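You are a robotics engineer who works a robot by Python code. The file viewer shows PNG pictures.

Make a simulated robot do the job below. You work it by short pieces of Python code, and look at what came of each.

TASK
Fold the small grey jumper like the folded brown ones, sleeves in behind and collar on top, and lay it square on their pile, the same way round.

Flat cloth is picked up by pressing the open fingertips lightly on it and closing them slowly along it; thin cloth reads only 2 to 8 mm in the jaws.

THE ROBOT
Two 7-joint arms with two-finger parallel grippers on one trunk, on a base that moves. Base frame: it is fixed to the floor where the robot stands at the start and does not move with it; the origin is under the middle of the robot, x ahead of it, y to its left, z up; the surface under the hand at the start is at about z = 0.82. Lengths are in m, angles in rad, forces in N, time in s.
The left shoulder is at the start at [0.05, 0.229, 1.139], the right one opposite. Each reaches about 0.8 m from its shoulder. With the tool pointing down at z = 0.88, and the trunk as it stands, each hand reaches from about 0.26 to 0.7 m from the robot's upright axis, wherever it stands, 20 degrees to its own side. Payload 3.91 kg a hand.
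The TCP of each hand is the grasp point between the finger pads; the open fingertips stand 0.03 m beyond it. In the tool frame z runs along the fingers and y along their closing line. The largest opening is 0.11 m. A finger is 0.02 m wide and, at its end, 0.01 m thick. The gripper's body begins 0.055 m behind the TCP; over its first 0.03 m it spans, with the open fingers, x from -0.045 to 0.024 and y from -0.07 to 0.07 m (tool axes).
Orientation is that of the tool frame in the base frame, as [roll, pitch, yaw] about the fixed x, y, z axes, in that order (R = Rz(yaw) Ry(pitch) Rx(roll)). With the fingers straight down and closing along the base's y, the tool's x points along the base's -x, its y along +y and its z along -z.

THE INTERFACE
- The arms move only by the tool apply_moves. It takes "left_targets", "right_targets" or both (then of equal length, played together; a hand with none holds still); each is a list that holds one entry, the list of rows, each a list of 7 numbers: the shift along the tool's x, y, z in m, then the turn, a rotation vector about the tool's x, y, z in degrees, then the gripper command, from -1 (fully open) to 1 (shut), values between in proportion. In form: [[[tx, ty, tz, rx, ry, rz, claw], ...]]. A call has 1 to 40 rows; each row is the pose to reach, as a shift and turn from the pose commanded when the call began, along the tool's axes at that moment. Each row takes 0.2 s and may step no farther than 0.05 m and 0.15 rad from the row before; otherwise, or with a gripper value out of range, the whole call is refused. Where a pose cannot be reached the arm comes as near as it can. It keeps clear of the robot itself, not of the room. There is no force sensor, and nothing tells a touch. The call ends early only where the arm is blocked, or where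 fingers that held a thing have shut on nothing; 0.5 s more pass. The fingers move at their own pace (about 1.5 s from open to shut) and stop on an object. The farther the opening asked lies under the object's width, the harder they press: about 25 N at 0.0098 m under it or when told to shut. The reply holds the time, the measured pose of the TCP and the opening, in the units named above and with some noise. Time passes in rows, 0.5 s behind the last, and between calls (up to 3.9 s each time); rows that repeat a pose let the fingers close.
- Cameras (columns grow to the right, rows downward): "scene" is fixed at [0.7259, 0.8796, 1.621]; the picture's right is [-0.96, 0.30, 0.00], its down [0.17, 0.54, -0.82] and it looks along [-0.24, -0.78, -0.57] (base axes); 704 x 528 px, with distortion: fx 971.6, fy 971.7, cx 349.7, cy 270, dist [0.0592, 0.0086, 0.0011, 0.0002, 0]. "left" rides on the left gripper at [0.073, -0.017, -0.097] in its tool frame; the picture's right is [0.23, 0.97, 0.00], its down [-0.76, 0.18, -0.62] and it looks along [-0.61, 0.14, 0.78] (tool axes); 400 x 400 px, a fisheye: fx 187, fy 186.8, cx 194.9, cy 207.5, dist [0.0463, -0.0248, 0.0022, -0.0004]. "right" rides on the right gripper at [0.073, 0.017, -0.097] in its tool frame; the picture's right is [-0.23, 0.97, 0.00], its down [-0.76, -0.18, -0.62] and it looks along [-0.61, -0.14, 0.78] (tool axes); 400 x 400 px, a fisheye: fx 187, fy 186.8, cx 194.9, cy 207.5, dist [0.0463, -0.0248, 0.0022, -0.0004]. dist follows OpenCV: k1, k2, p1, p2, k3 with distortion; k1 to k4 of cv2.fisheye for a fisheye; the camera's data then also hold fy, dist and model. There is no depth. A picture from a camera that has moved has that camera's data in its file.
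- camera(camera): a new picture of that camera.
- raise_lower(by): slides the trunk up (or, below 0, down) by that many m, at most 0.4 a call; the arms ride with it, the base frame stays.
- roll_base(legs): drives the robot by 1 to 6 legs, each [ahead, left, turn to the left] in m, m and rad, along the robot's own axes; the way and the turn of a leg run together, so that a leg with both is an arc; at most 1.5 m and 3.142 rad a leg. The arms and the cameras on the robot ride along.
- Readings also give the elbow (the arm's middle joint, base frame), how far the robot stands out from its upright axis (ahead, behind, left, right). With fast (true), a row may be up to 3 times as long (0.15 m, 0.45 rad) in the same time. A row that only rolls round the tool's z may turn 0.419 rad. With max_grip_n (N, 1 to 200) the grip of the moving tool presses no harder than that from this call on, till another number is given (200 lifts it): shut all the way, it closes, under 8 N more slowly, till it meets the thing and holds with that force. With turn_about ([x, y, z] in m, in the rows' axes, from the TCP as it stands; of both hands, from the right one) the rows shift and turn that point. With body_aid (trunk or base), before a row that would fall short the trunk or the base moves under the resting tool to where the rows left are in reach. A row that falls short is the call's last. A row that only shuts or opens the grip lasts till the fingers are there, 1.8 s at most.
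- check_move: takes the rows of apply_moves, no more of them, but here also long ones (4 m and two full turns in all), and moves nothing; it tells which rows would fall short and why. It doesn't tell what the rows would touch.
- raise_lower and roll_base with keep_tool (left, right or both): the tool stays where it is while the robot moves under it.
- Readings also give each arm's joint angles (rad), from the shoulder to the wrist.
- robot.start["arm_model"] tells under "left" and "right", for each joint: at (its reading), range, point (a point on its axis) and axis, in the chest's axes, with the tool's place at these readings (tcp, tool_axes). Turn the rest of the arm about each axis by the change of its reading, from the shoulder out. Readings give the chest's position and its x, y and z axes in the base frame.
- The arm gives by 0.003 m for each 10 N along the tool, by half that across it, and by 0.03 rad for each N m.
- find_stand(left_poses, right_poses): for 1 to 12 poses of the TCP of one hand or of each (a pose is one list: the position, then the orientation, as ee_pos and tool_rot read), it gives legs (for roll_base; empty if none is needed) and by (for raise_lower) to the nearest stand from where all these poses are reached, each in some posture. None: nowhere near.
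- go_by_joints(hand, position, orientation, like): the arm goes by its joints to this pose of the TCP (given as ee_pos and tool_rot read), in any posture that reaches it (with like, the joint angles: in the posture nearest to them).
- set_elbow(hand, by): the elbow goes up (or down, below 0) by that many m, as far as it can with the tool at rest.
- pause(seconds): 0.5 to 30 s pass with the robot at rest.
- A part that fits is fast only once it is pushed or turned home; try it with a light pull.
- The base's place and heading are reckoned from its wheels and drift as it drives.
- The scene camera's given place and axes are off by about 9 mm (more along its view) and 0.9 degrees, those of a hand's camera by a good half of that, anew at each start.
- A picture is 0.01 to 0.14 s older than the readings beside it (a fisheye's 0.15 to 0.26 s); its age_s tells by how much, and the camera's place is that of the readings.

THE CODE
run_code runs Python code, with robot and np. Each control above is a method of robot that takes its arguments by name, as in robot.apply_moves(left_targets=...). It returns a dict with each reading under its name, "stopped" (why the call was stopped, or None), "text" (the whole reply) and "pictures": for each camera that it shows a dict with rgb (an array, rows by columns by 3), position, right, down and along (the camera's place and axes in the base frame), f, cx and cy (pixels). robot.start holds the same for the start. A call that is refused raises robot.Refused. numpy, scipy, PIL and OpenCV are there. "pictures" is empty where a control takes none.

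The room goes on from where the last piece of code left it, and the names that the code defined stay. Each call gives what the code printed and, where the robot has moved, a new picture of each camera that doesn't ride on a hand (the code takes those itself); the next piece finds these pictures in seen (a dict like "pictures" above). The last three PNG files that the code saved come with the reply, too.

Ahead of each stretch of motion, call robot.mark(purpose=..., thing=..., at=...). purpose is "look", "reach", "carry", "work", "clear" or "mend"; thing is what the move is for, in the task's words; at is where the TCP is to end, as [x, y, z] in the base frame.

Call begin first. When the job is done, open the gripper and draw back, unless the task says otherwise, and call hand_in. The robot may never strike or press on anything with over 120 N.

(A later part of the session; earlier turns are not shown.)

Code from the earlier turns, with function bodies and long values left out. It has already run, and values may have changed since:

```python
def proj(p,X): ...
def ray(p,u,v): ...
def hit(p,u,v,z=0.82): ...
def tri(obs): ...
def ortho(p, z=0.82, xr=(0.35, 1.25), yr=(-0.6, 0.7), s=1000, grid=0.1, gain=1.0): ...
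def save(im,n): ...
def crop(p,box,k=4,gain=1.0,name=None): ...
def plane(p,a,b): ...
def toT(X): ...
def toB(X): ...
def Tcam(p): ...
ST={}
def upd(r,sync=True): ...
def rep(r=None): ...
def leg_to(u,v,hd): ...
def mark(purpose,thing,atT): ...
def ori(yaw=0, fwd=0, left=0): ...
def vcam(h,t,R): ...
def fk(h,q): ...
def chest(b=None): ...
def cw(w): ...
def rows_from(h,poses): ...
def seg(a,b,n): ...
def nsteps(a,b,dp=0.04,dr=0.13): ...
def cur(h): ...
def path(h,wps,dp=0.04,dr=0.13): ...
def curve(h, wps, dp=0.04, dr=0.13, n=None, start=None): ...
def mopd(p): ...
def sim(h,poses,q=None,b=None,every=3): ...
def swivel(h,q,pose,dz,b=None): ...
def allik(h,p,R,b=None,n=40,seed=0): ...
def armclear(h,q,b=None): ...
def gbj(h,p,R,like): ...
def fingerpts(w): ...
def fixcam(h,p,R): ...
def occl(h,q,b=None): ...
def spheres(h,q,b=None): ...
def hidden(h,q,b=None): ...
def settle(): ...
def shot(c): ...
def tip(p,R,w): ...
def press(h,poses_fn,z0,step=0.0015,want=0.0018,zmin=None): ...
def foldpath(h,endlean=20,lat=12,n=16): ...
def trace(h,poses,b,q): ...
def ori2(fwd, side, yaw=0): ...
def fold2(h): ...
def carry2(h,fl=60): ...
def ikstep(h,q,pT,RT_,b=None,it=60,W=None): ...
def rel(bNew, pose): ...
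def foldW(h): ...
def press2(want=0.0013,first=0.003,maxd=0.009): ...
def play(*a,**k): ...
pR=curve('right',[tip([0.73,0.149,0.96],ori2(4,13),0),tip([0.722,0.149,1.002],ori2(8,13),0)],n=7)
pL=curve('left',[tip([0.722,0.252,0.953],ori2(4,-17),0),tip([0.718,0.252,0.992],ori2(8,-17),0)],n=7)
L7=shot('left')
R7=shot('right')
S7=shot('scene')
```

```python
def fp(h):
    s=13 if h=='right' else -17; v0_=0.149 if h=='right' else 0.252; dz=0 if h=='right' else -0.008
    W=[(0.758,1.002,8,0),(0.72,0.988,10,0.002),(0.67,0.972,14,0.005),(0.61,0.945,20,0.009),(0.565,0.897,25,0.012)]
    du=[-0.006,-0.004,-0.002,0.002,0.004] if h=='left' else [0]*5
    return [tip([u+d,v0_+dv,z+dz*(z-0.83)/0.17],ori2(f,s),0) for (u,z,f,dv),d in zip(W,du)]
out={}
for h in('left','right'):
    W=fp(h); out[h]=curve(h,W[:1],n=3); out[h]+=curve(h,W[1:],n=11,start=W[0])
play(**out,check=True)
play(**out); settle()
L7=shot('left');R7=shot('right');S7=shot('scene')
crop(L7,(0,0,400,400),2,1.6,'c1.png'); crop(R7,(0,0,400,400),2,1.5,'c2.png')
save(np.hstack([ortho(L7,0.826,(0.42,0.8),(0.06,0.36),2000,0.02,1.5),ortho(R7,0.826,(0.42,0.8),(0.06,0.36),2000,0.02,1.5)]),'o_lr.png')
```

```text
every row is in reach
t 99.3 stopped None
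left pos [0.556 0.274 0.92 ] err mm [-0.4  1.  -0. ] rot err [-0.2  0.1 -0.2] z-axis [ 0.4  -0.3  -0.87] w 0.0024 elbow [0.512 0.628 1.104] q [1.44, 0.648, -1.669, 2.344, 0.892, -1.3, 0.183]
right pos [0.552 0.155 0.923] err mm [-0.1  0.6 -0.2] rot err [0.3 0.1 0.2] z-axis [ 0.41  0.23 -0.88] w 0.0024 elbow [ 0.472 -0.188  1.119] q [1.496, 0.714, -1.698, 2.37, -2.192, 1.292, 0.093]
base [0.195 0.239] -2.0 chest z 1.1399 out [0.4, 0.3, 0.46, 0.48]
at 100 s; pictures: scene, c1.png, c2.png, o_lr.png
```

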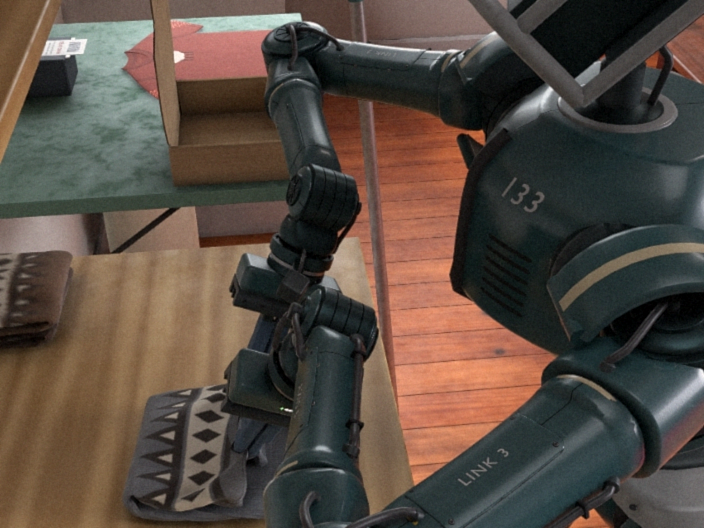

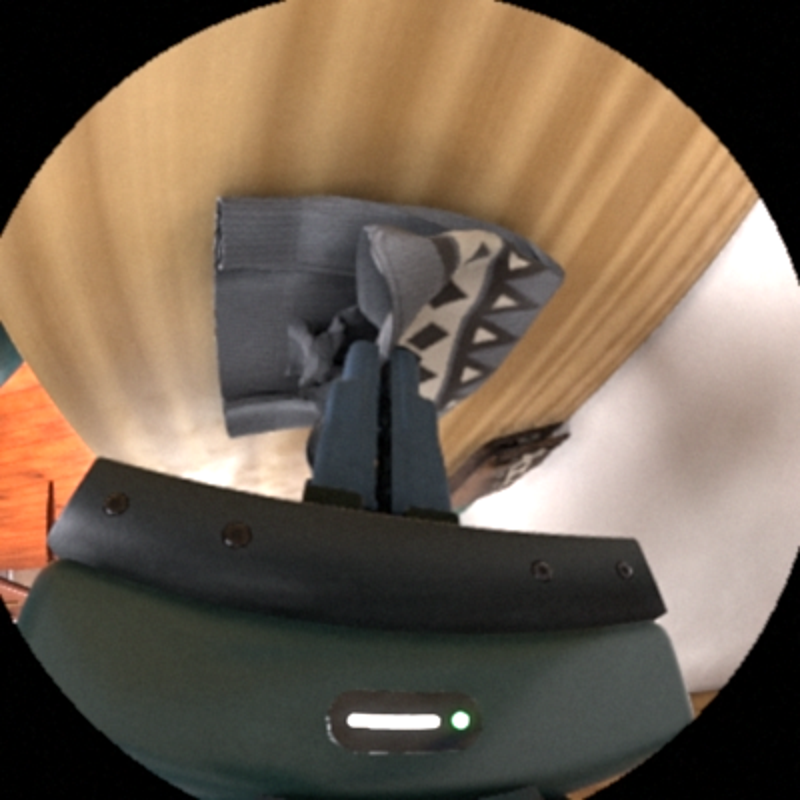

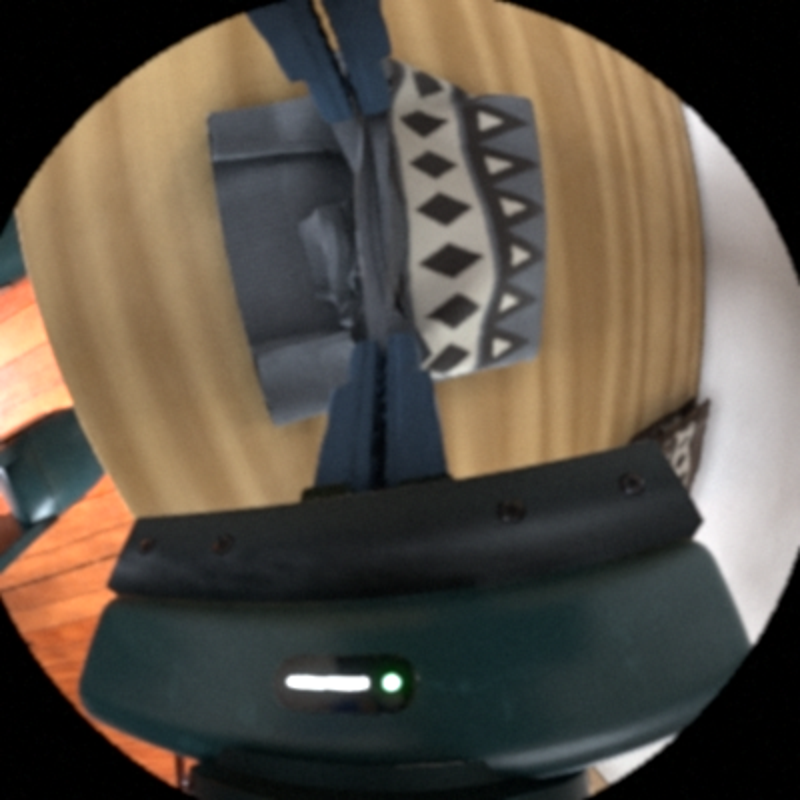

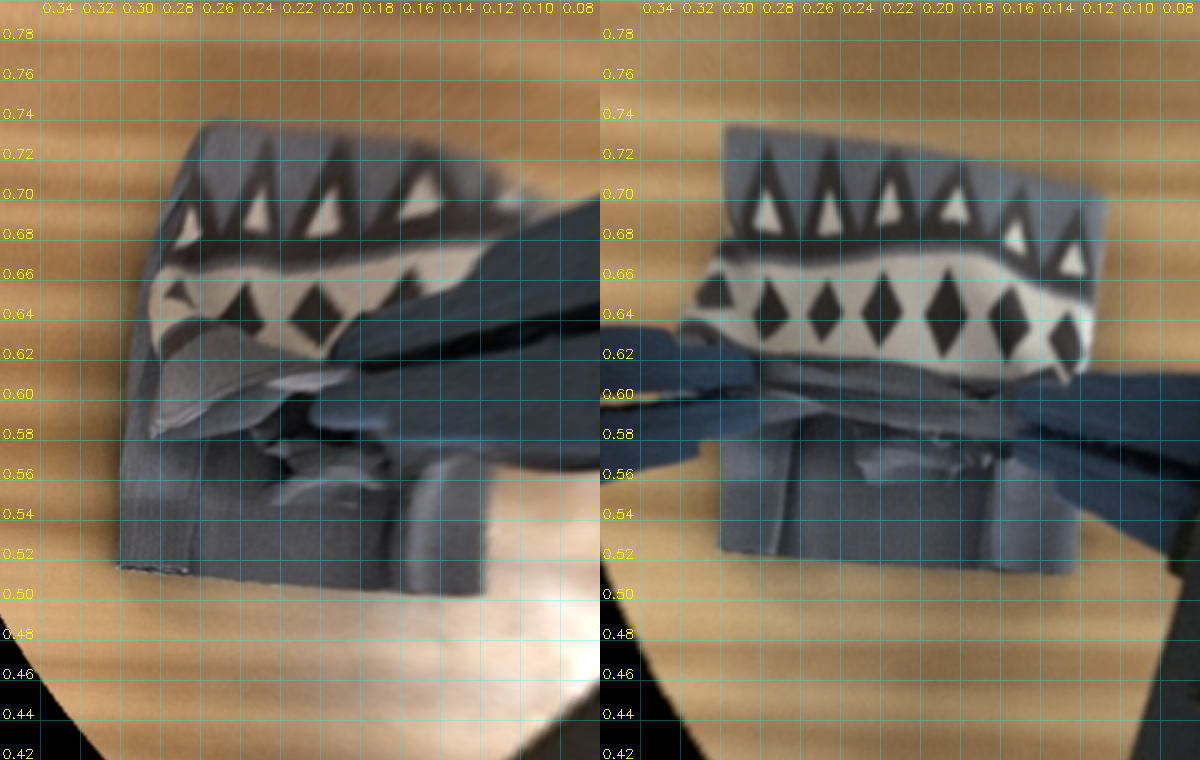

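```python
out={'right':curve('right',[tip([0.541,0.160,0.868],ori2(27,13),0),tip([0.534,0.160,0.847],ori2(28,13),0)],n=6),
     'left':curve('left',[tip([0.538,0.263,0.866],ori2(27,-17),0),tip([0.529,0.263,0.845],ori2(28,-17),0)],n=6)}
play(**out,check=True)
play(**out); settle()
L7=shot('left');R7=shot('right');S7=shot('scene')
crop(L7,(50,50,350,270),4,1.7,'c1.png'); crop(R7,(50,0,350,240),4,1.6,'c2.png')
save(np.hstack([ortho(L7,0.836,(0.42,0.8),(0.06,0.36),2000,0.02,1.5),ortho(R7,0.836,(0.42,0.8),(0.06,0.36),2000,0.02,1.5)]),'o_lr.png')
```

```text
every row is in reach
t 101.4 stopped None
left pos [0.515 0.273 0.87 ] err mm [-0.1  0.9 -0. ] rot err [-0.3  0.1 -0.2] z-axis [ 0.45 -0.3  -0.84] w 0.0024 elbow [0.509 0.618 1.061] q [1.288, 0.606, -1.801, 2.423, 0.565, -1.368, 0.328]
right pos [0.52  0.154 0.873] err mm [-0.6  0.3  0.1] rot err [-0.1  0.3  0.2] z-axis [ 0.45  0.23 -0.86] w 0.0025 elbow [ 0.469 -0.185  1.079] q [1.346, 0.702, -1.819, 2.44, -2.506, 1.33, 0.213]
base [0.195 0.239] -2.0 chest z 1.1399 out [0.37, 0.3, 0.45, 0.48]
at 102 s; pictures: scene, c1.png, c2.png, o_lr.png
```

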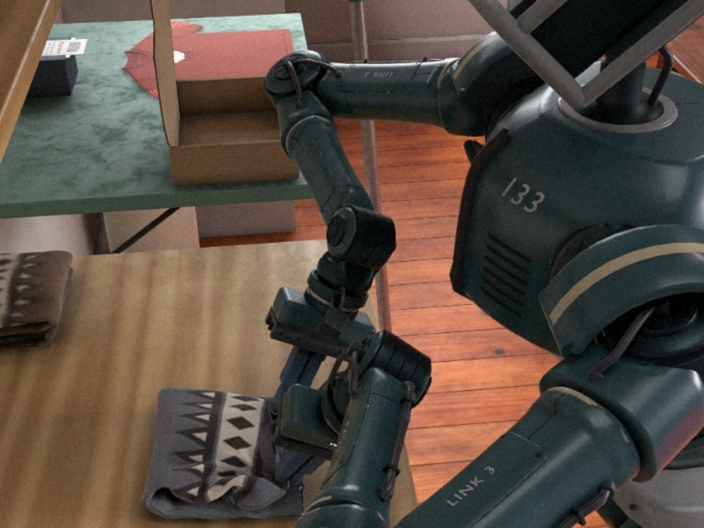

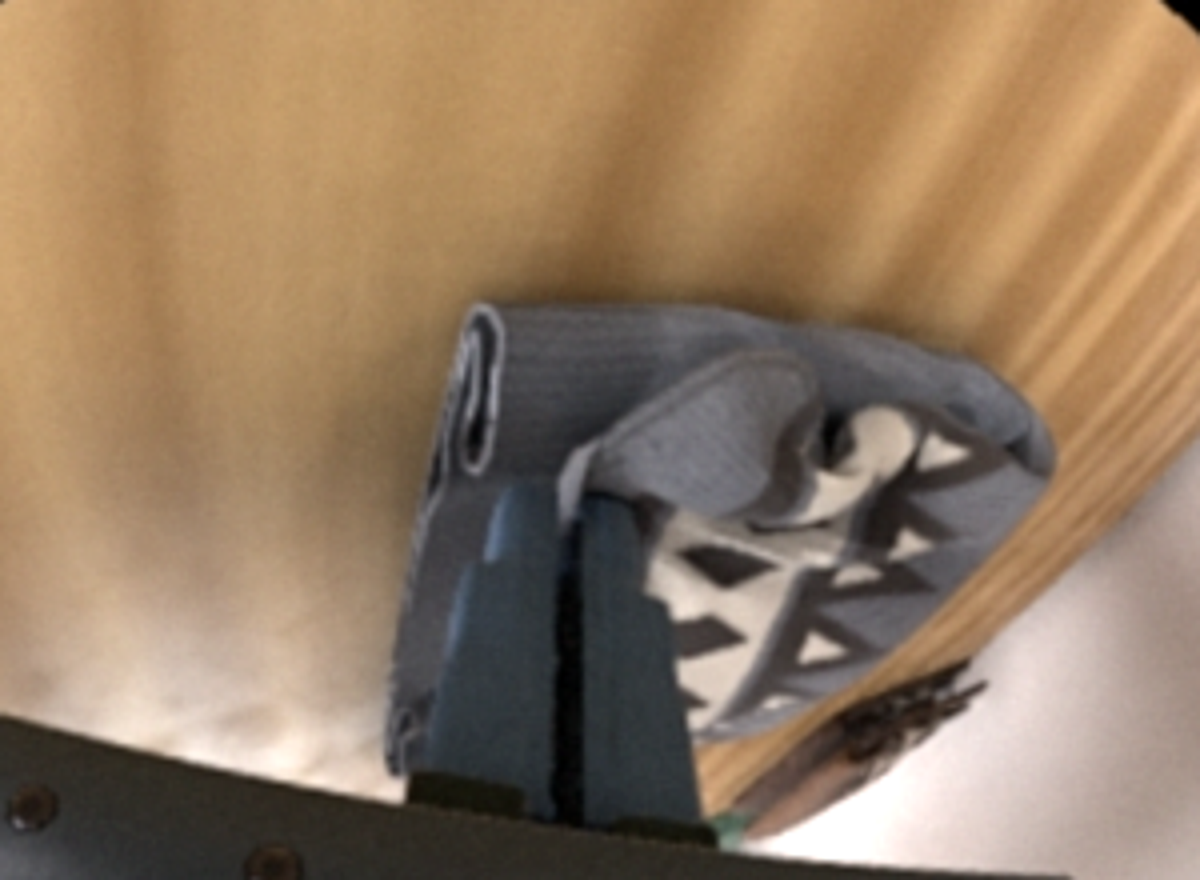

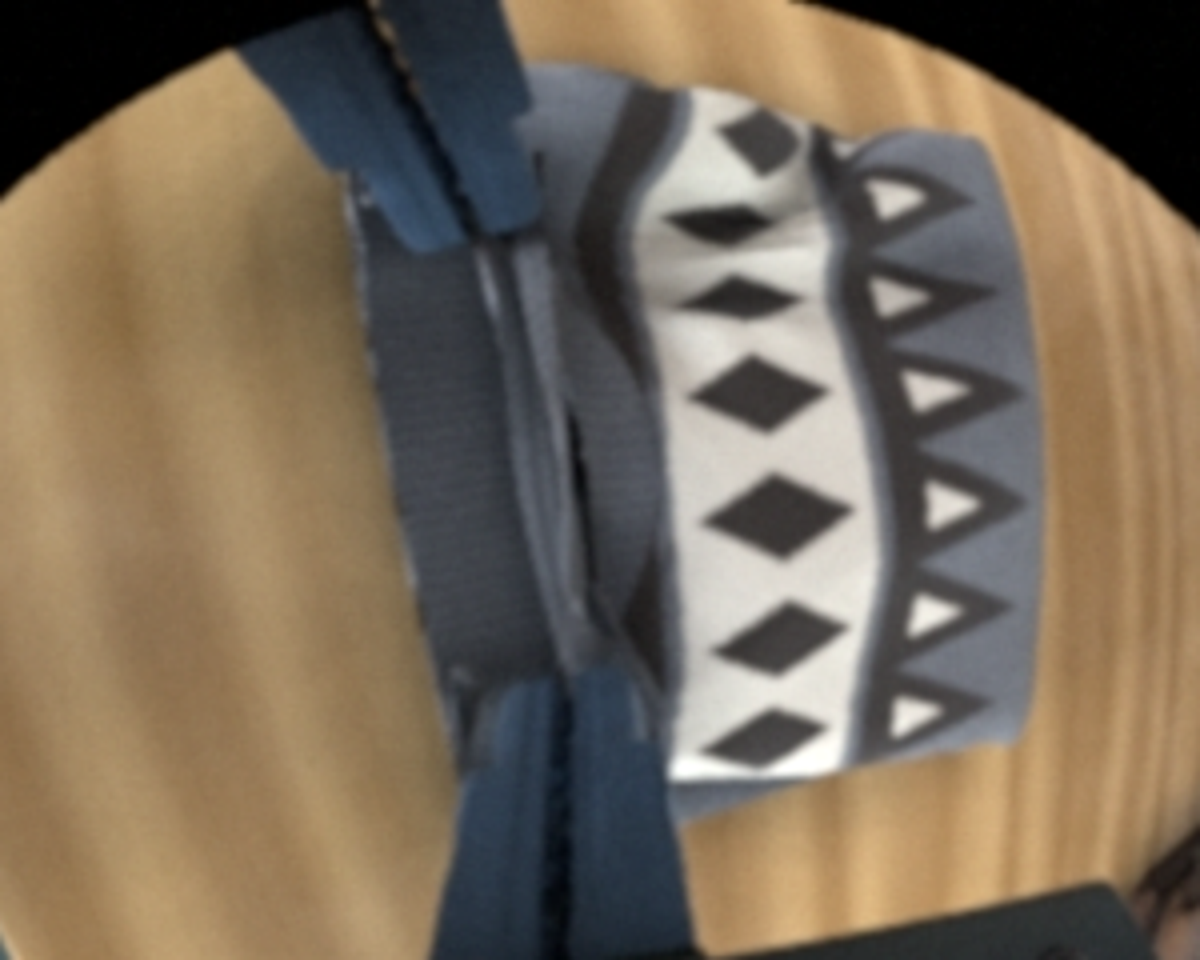

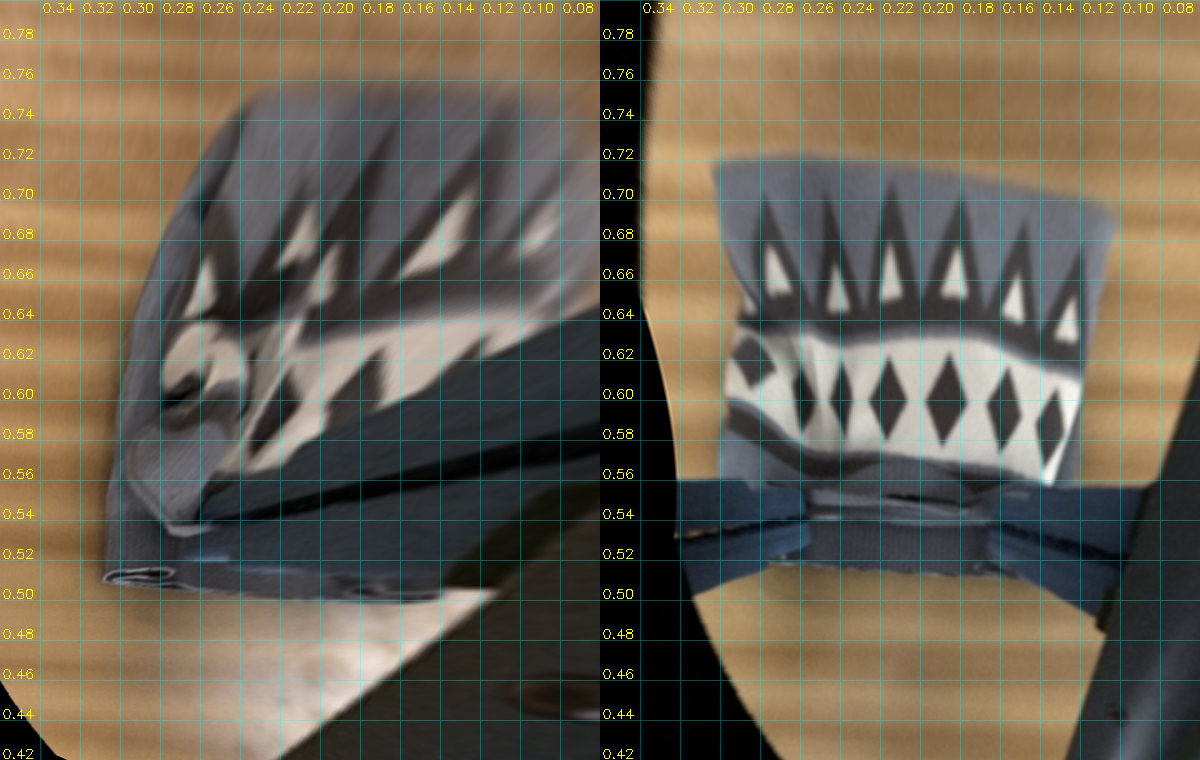

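```python
eR=tip([0.518,0.159,0.844],ori2(23,13),0); eL=tip([0.513,0.264,0.842],ori2(23,-17),0)
out={'right':curve('right',[eR],n=3),'left':curve('left',[eL],n=3)}
play(**out,show=False)
mark('clear','upper half of the grey jumper',[0.53,0.1,0.95])
out={}
for h,e,s,dv in(('right',eR,13,-1),('left',eL,-17,1)):
    a=(e[0]+[-0.006,0,0.003],e[1],0.018)
    out[h]=seg(e,a,3)+curve(h,[(a[0]+[0,dv*0.008,0.03],ori2(18,s),0.03),(a[0]+[0.03,dv*0.06,0.085],ori2(5,s),0.06)],start=a,n=5)
play(**out,check=True)
play(**out); settle()
L7=shot('left');R7=shot('right');S7=shot('scene')
crop(L7,(50,50,350,270),4,1.7,'c1.png'); crop(R7,(50,0,350,240),4,1.6,'c2.png')
save(np.hstack([ortho(L7,0.84,(0.42,0.8),(0.06,0.36),2000,0.02,1.5),ortho(R7,0.84,(0.42,0.8),(0.06,0.36),2000,0.02,1.5)]),'o_lr.png')
```

```text
every row is in reach
t 109.5 stopped None
left pos [0.525 0.334 0.956] err mm [-0.4  1.4 -0.3] rot err [ 0.  -0.2 -0.1] z-axis [ 0.09 -0.29 -0.95] w 0.0601 elbow [0.468 0.688 1.129] q [1.511, 0.89, -1.522, 2.354, 1.48, -1.297, -0.08]
right pos [0.53  0.092 0.96 ] err mm [-0.2 -0.1  0.7] rot err [ 0.1 -0.2 -0.2] z-axis [ 0.09  0.23 -0.97] w 0.0601 elbow [ 0.422 -0.237  1.144] q [1.587, 0.944, -1.576, 2.309, -1.592, 1.326, -0.244]
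base [0.195 0.239] -2.0 chest z 1.1405 out [0.39, 0.3, 0.52, 0.53]
at 110 s; pictures: scene, c1.png, c2.png, o_lr.png
```

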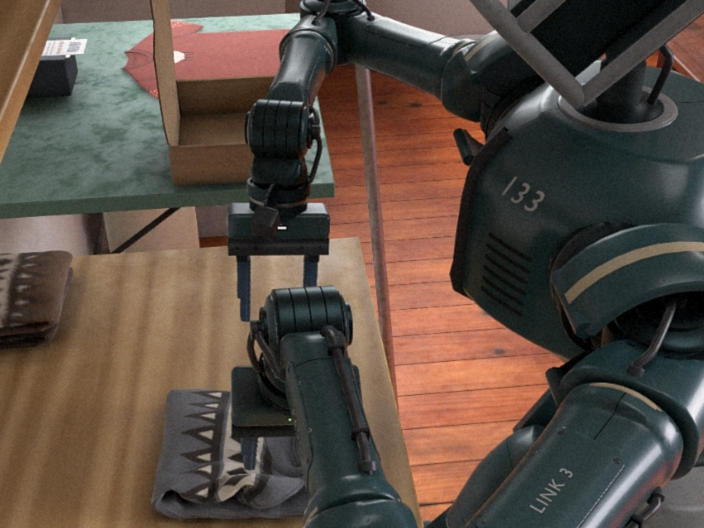

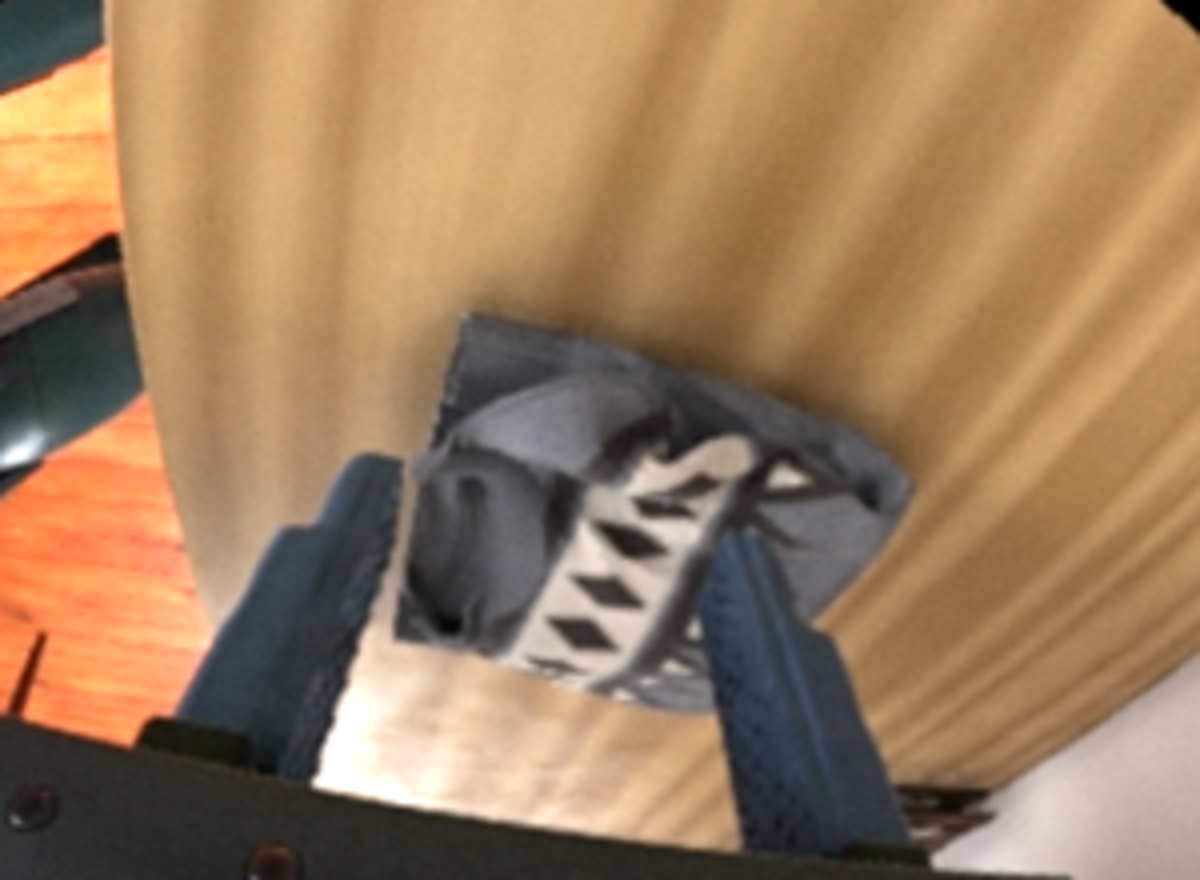

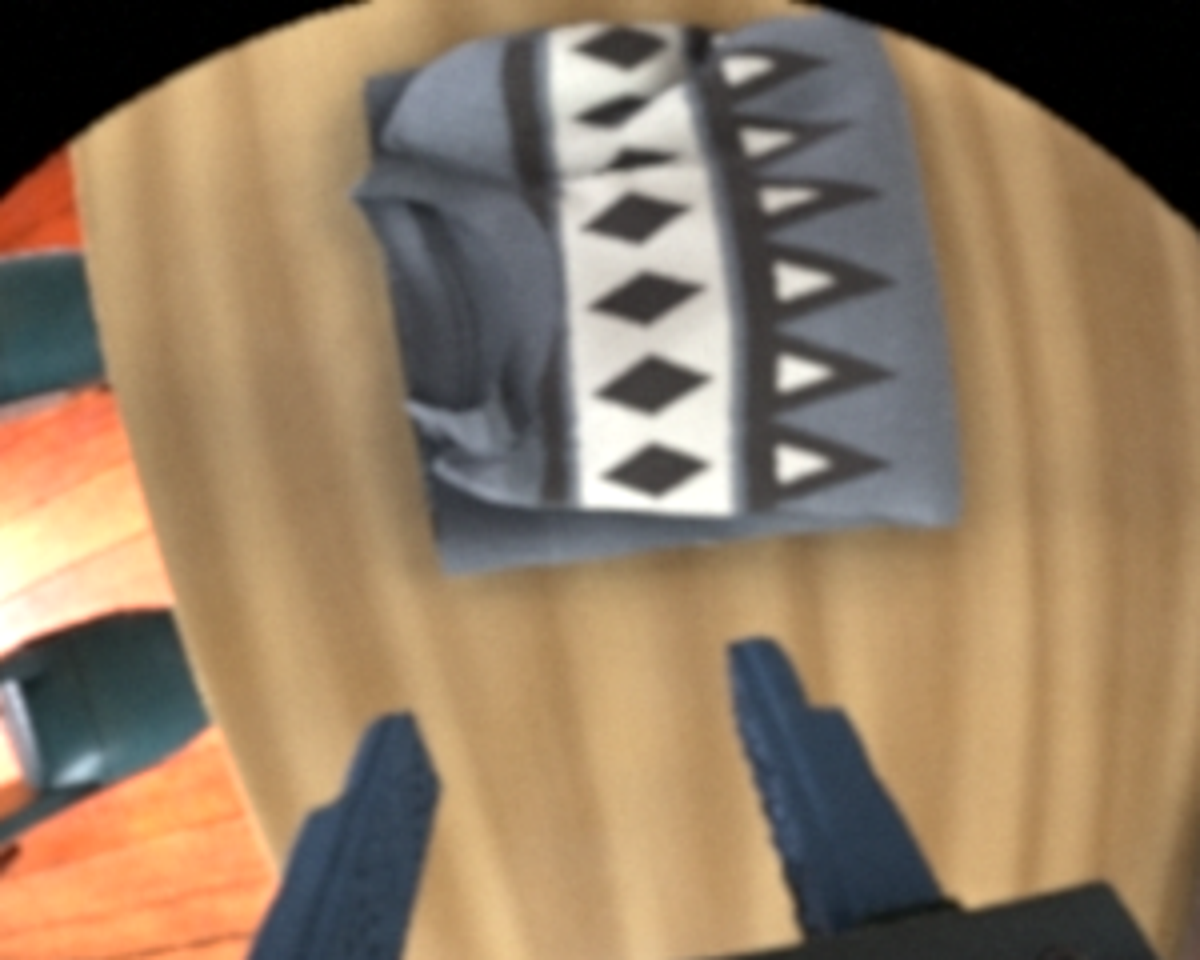

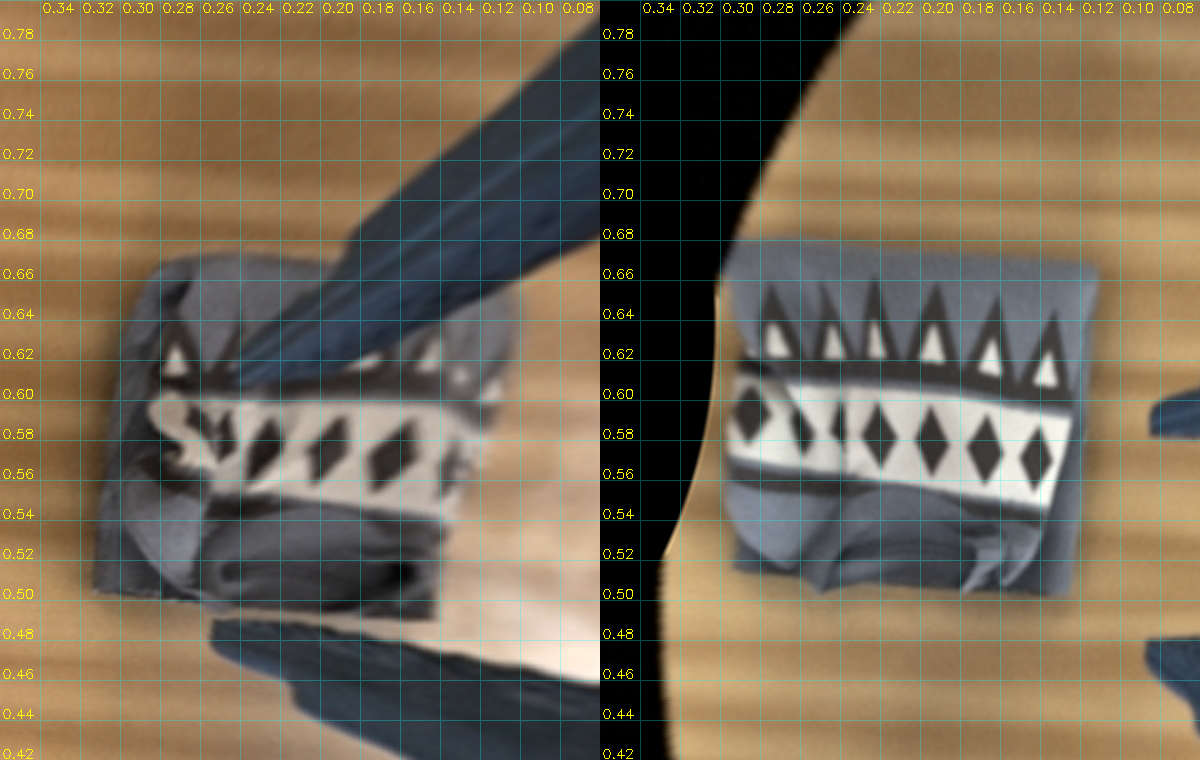

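```python
C0=np.array([0.588,0.211,0]); C1=np.array([0.682,0.14,0])
def spinpose(f,z): return tip(C0+(C1-C0)*f+[0,0,z],ori(-5-175*f),0.11)
pR=curve('right',[tip([0.56,0.16,0.915],ori(-45,2,6),0.09),tip(C0+[0,0,0.885],ori(-5),0.11),spinpose(0,0.852)],n=14)
pL=curve('left',[([0.545,0.47,0.975],ori2(0,-20),0.06)],n=7)
q=sim('right',pR,every=5); sim('left',pL,every=6)
sim('right',[spinpose(f,0.835) for f in np.linspace(0,1,9)],q=q,every=1)
play(left=pL,right=pR,check=True)
for a,b_ in [((765,148),(0,0))]: pass
print(tri([(R7,50+645/4,297/4),(L7,50+600/4,50+592/4)]),tri([(R7,50+650/4,383/4),(L7,50+580/4,50+633/4)]),tri([(R7,50+635/4,217/4),(L7,50+625/4,50+541/4)]))
```

```text
0 [0.534 0.102 0.958] e 0.0 0.0 elb [ 0.436 -0.227  1.144] mop 0.159 wr [0.521 0.062 1.143] [ 1.59  0.89 -1.58  2.27 -1.58  1.34 -0.34]
5 [0.555 0.149 0.947] e 0.0 0.0 elb [ 0.488 -0.169  1.147] mop 0.233 wr [0.548 0.126 1.136] [ 1.6   0.64 -1.62  2.11 -1.59  1.41 -0.82]
10 [0.582 0.201 0.931] e 0.0 0.0 elb [ 0.524 -0.1    1.144] mop 0.31 wr [0.582 0.194 1.121] [ 1.59  0.39 -1.65  1.87 -1.58  1.46 -1.38]
13 [0.588 0.211 0.882] e 0.0 0.0 elb [ 0.53  -0.08   1.122] mop 0.331 wr [0.588 0.211 1.072] [ 1.52  0.32 -1.73  1.78 -1.66  1.41 -1.61]
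0 [0.529 0.352 0.959] e 0.0 0.0 elb [0.45  0.703 1.13 ] mop 1.079 wr [0.515 0.409 1.14 ] [ 1.51  0.96 -1.51  2.35  1.53 -1.29 -0.16]
6 [0.545 0.47  0.975] e 0.0 0.0 elb [0.347 0.761 1.137] mop 1.136 wr [0.545 0.535 1.154] [ 1.51  1.35 -1.46  2.23  1.81 -1.35 -0.67]
0 [0.588 0.211 0.865] e 0.0 0.0 elb [ 0.53  -0.078  1.113] mop 0.332 wr [0.588 0.211 1.055] [ 1.49  0.31 -1.75  1.77 -1.69  1.38 -1.61]
1 [0.6   0.202 0.865] e 0.0 0.0 elb [ 0.528 -0.085  1.11 ] mop 0.326 wr [0.6   0.202 1.055] [ 1.48  0.33 -1.74  1.74 -1.69  1.39 -1.28]
2 [0.611 0.193 0.865] e 0.0 0.0 elb [ 0.526 -0.09   1.108] mop 0.32 wr [0.612 0.193 1.055] [ 1.47  0.35 -1.72  1.71 -1.69  1.4  -0.95]
3 [0.623 0.184 0.865] e 0.0 0.0 elb [ 0.524 -0.095  1.106] mop 0.315 wr [0.623 0.184 1.055] [ 1.46  0.37 -1.71  1.68 -1.69  1.41 -0.61]
4 [0.635 0.176 0.865] e 0.0 0.0 elb [ 0.522 -0.099  1.103] mop 0.31 wr [0.635 0.175 1.055] [ 1.45  0.38 -1.69  1.65 -1.69  1.42 -0.28]
5 [0.647 0.167 0.865] e 0.0 0.0 elb [ 0.52  -0.103  1.101] mop 0.306 wr [0.647 0.166 1.055] [ 1.44  0.39 -1.67  1.61 -1.7   1.42  0.05]
6 [0.659 0.158 0.865] e 0.0 0.0 elb [ 0.519 -0.105  1.099] mop 0.303 wr [0.659 0.158 1.055] [ 1.43  0.4  -1.66  1.58 -1.7   1.43  0.39]
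7 [0.67  0.149 0.865] e 0.0 0.0 elb [ 0.518 -0.107  1.097] mop 0.301 wr [0.67  0.149 1.055] [ 1.43  0.41 -1.64  1.53 -1.7   1.44  0.72]
8 [0.682 0.14  0.865] e 0.0 0.0 elb [ 0.517 -0.109  1.095] mop 0.3 wr [0.682 0.14  1.055] [ 1.42  0.42 -1.62  1.49 -1.7   1.45  1.05]
every row is in reach
(array([0.576, 0.193, 0.84 ]), [np.float64(0.0032969585412716876), np.float64(0.0032969585412718112)]) (array([0.572, 0.167, 0.842]), [np.float64(0.002055094213682455), np.float64(0.0020550942136824844)]) (array([0.579, 0.221, 0.835]), [np.float64(0.0036724558657421414), np.float64(0.0036724558657421683)])
at 110 s; pictures: scene
```

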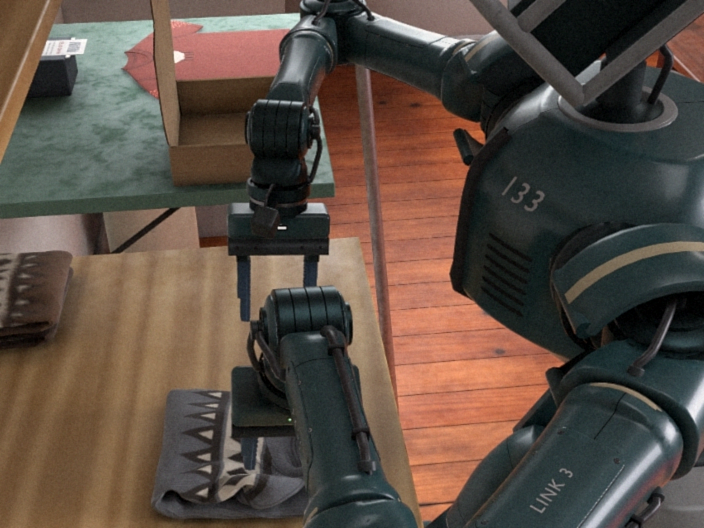

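```python
mark('reach','folded grey jumper',spinpose(0,0.836)[0])
pR=curve('right',[tip([0.56,0.16,0.915],ori(-45,2,6),0.09),tip(C0+[0,0,0.885],ori(-5),0.11),spinpose(0,0.855)],n=14)+[spinpose(0,0.846),spinpose(0,0.840)]
play(left=pL,right=pR)
z=0.840
while z>0.829:
    e=ST['right_m'][0][2]-ST['right'][0][2]
    if e>0.0016: break
    z-=0.003 if e<0.0007 else 0.0015
    play(right=[spinpose(0,z)],show=False); print(z,round((ST['right_m'][0][2]-ST['right'][0][2])*1000,1))
settle(); rep()
L8=shot('left');R8=shot('right')
crop(L8,(50,100,350,290),4,1.6,'c1.png'); crop(R8,(0,0,400,400),2,1.5,'c2.png')
```

```text
t 113.5 stopped None
left pos [0.545 0.472 0.975] err mm [-0.2  1.7 -0.3] rot err [-0.2 -0.2 -0. ] z-axis [ 0.   -0.34 -0.94] w 0.0601 elbow [0.345 0.762 1.136] q [1.482, 1.356, -1.428, 2.234, 1.806, -1.346, -0.679]
right pos [0.588 0.211 0.87 ] err mm [0.1 0.5 0.1] rot err [-0.1  0.1 -0.1] z-axis [-0. -0. -1.] w 0.109 elbow [ 0.53  -0.077  1.117] q [1.504, 0.311, -1.751, 1.772, -1.674, 1.389, -1.613]
base [0.195 0.239] -2.0 chest z 1.1403 out [0.44, 0.3, 0.59, 0.36]
0.837 0.4
0.834 1.0
0.8325 1.9
t 115.7 stopped None
left pos [0.545 0.472 0.975] err mm [-0.4  1.8 -0.2] rot err [-0.2 -0.2 -0. ] z-axis [ 0.   -0.34 -0.94] w 0.0601 elbow [0.345 0.762 1.136] q [1.482, 1.356, -1.428, 2.234, 1.806, -1.347, -0.679]
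right pos [0.588 0.211 0.864] err mm [0.3 0.4 1.9] rot err [ 0.1 -0.  -0.2] z-axis [ 0.  0. -1.] w 0.109 elbow [ 0.53  -0.077  1.114] q [1.494, 0.311, -1.758, 1.766, -1.684, 1.379, -1.613]
base [0.195 0.239] -2.0 chest z 1.1403 out [0.44, 0.3, 0.59, 0.36]
at 116 s; pictures: scene, c1.png, c2.png
```

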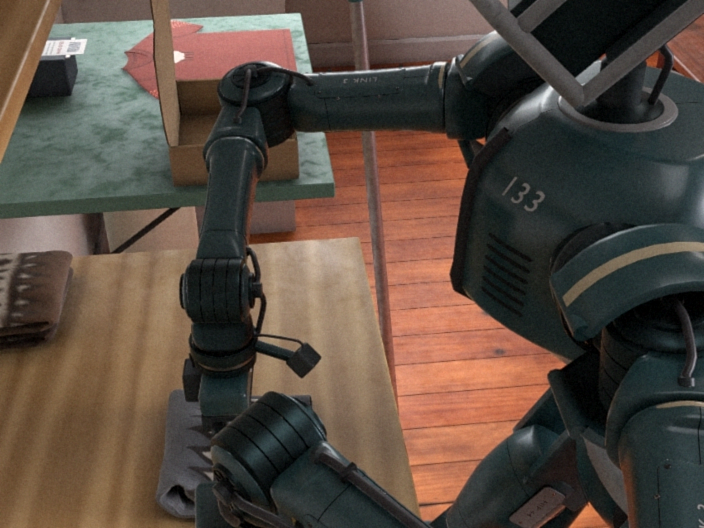

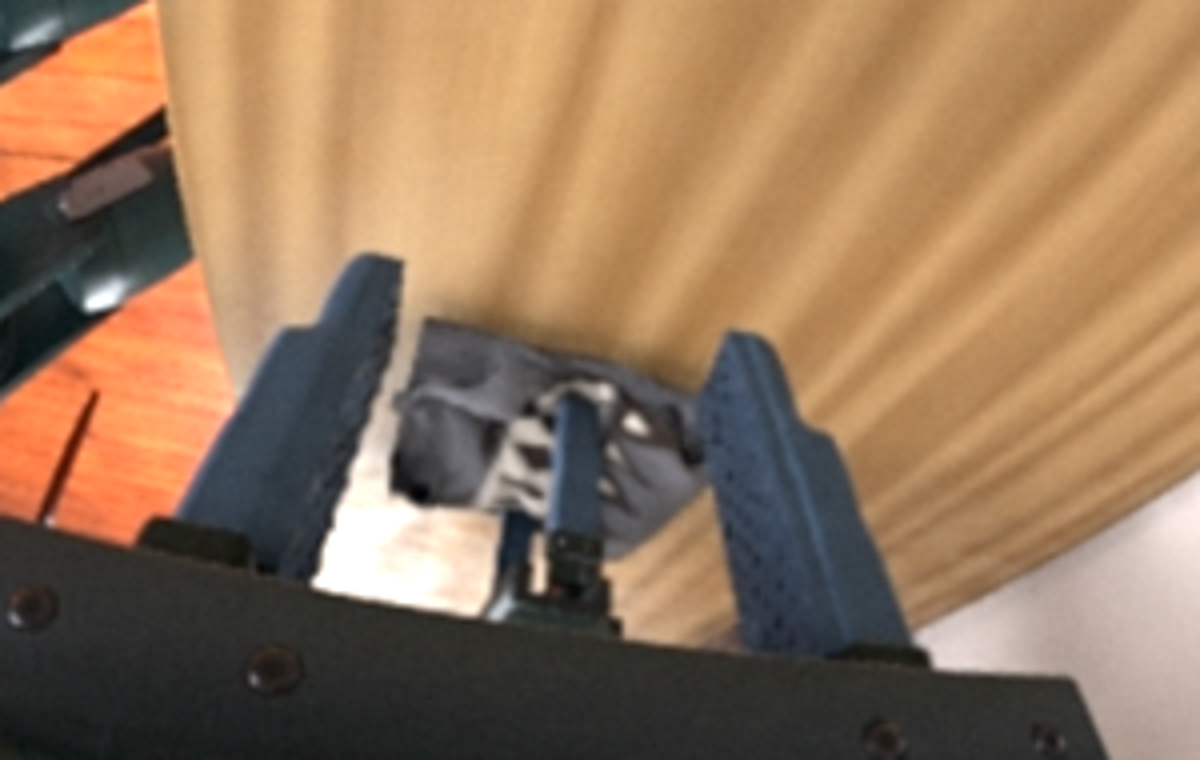

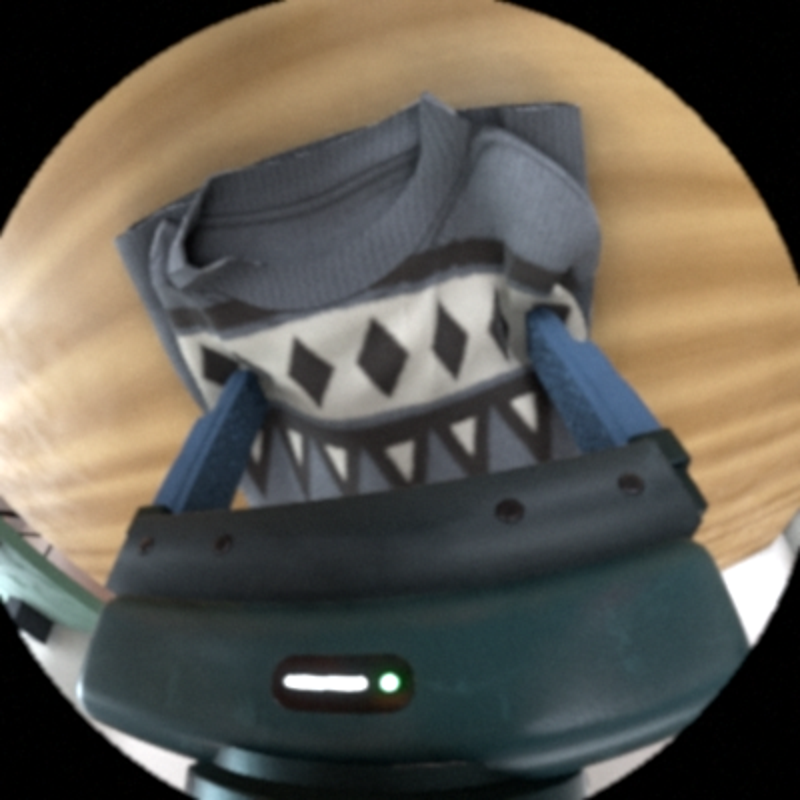

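```python
zs=z
mark('work','folded grey jumper',spinpose(1,zs)[0])
play(right=[spinpose(f,zs) for f in np.linspace(0,0.2,9)[1:]]); settle()
L9=shot('left');R9=shot('right')
crop(L9,(50,100,350,290),4,1.6,'c1.png'); save(np.hstack([np.array(crop(R8,(30,20,330,270),2,1.5)),np.array(crop(R9,(30,20,330,270),2,1.5))]),'c2.png')
```

```text
t 117.7 stopped None
left pos [0.545 0.472 0.975] err mm [-0.3  1.8 -0.2] rot err [-0.2 -0.2 -0. ] z-axis [ 0.   -0.34 -0.94] w 0.0601 elbow [0.345 0.762 1.136] q [1.482, 1.356, -1.428, 2.234, 1.806, -1.347, -0.679]
right pos [0.607 0.196 0.863] err mm [ 0.2 -0.4  0.6] rot err [ 0.  -0.   0.2] z-axis [ 0.  0. -1.] w 0.109 elbow [ 0.526 -0.088  1.108] q [1.471, 0.346, -1.731, 1.724, -1.695, 1.395, -1.084]
base [0.195 0.239] -2.0 chest z 1.1403 out [0.47, 0.3, 0.59, 0.37]
at 118 s; pictures: scene, c1.png, c2.png
```

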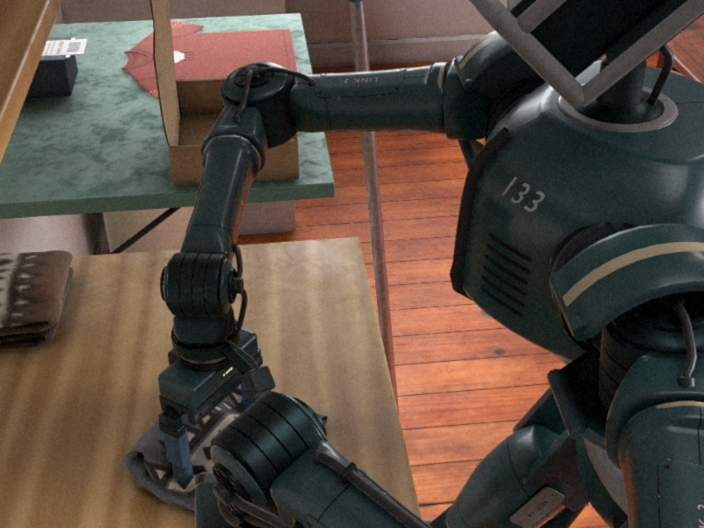

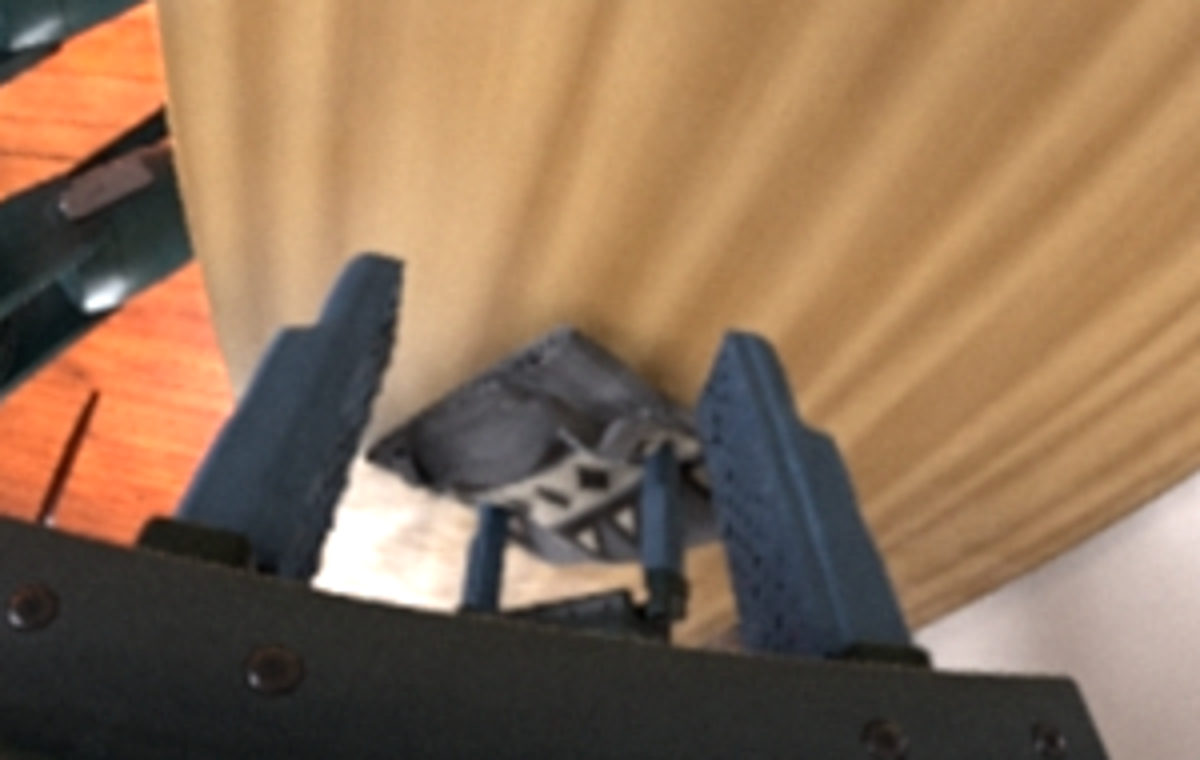

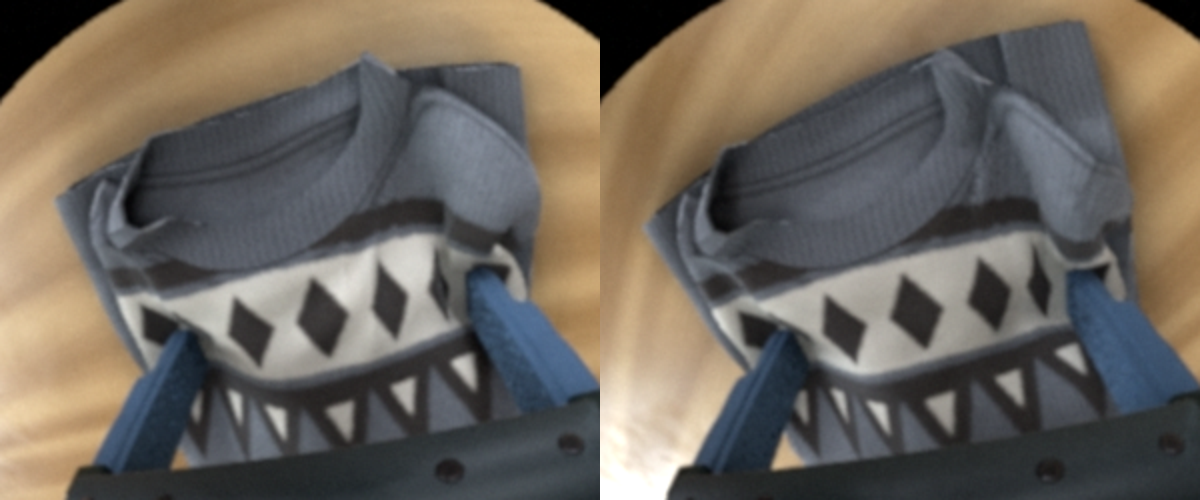

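```python
zs-=0.001
play(right=[spinpose(f,zs) for f in np.linspace(0.2,0.4,9)[1:]]); settle()
L9=shot('left');R10=shot('right')
crop(L9,(50,100,350,290),4,1.6,'c1.png'); save(np.hstack([np.array(crop(R9,(30,10,330,270),2,1.5)),np.array(crop(R10,(30,10,330,270),2,1.5))]),'c2.png')
```

```text
t 120.3 stopped None
left pos [0.545 0.472 0.975] err mm [-0.4  1.8 -0.2] rot err [-0.2 -0.2 -0. ] z-axis [ 0.   -0.34 -0.94] w 0.0601 elbow [0.345 0.762 1.136] q [1.482, 1.356, -1.428, 2.234, 1.806, -1.347, -0.679]
right pos [0.625 0.183 0.863] err mm [-0.2 -0.   1.4] rot err [0.2 0.3 0.1] z-axis [-0.  0. -1.] w 0.109 elbow [ 0.524 -0.096  1.103] q [1.45, 0.374, -1.698, 1.672, -1.695, 1.41, -0.553]
base [0.195 0.239] -2.0 chest z 1.1403 out [0.5, 0.3, 0.59, 0.38]
at 121 s; pictures: scene, c1.png, c2.png
```

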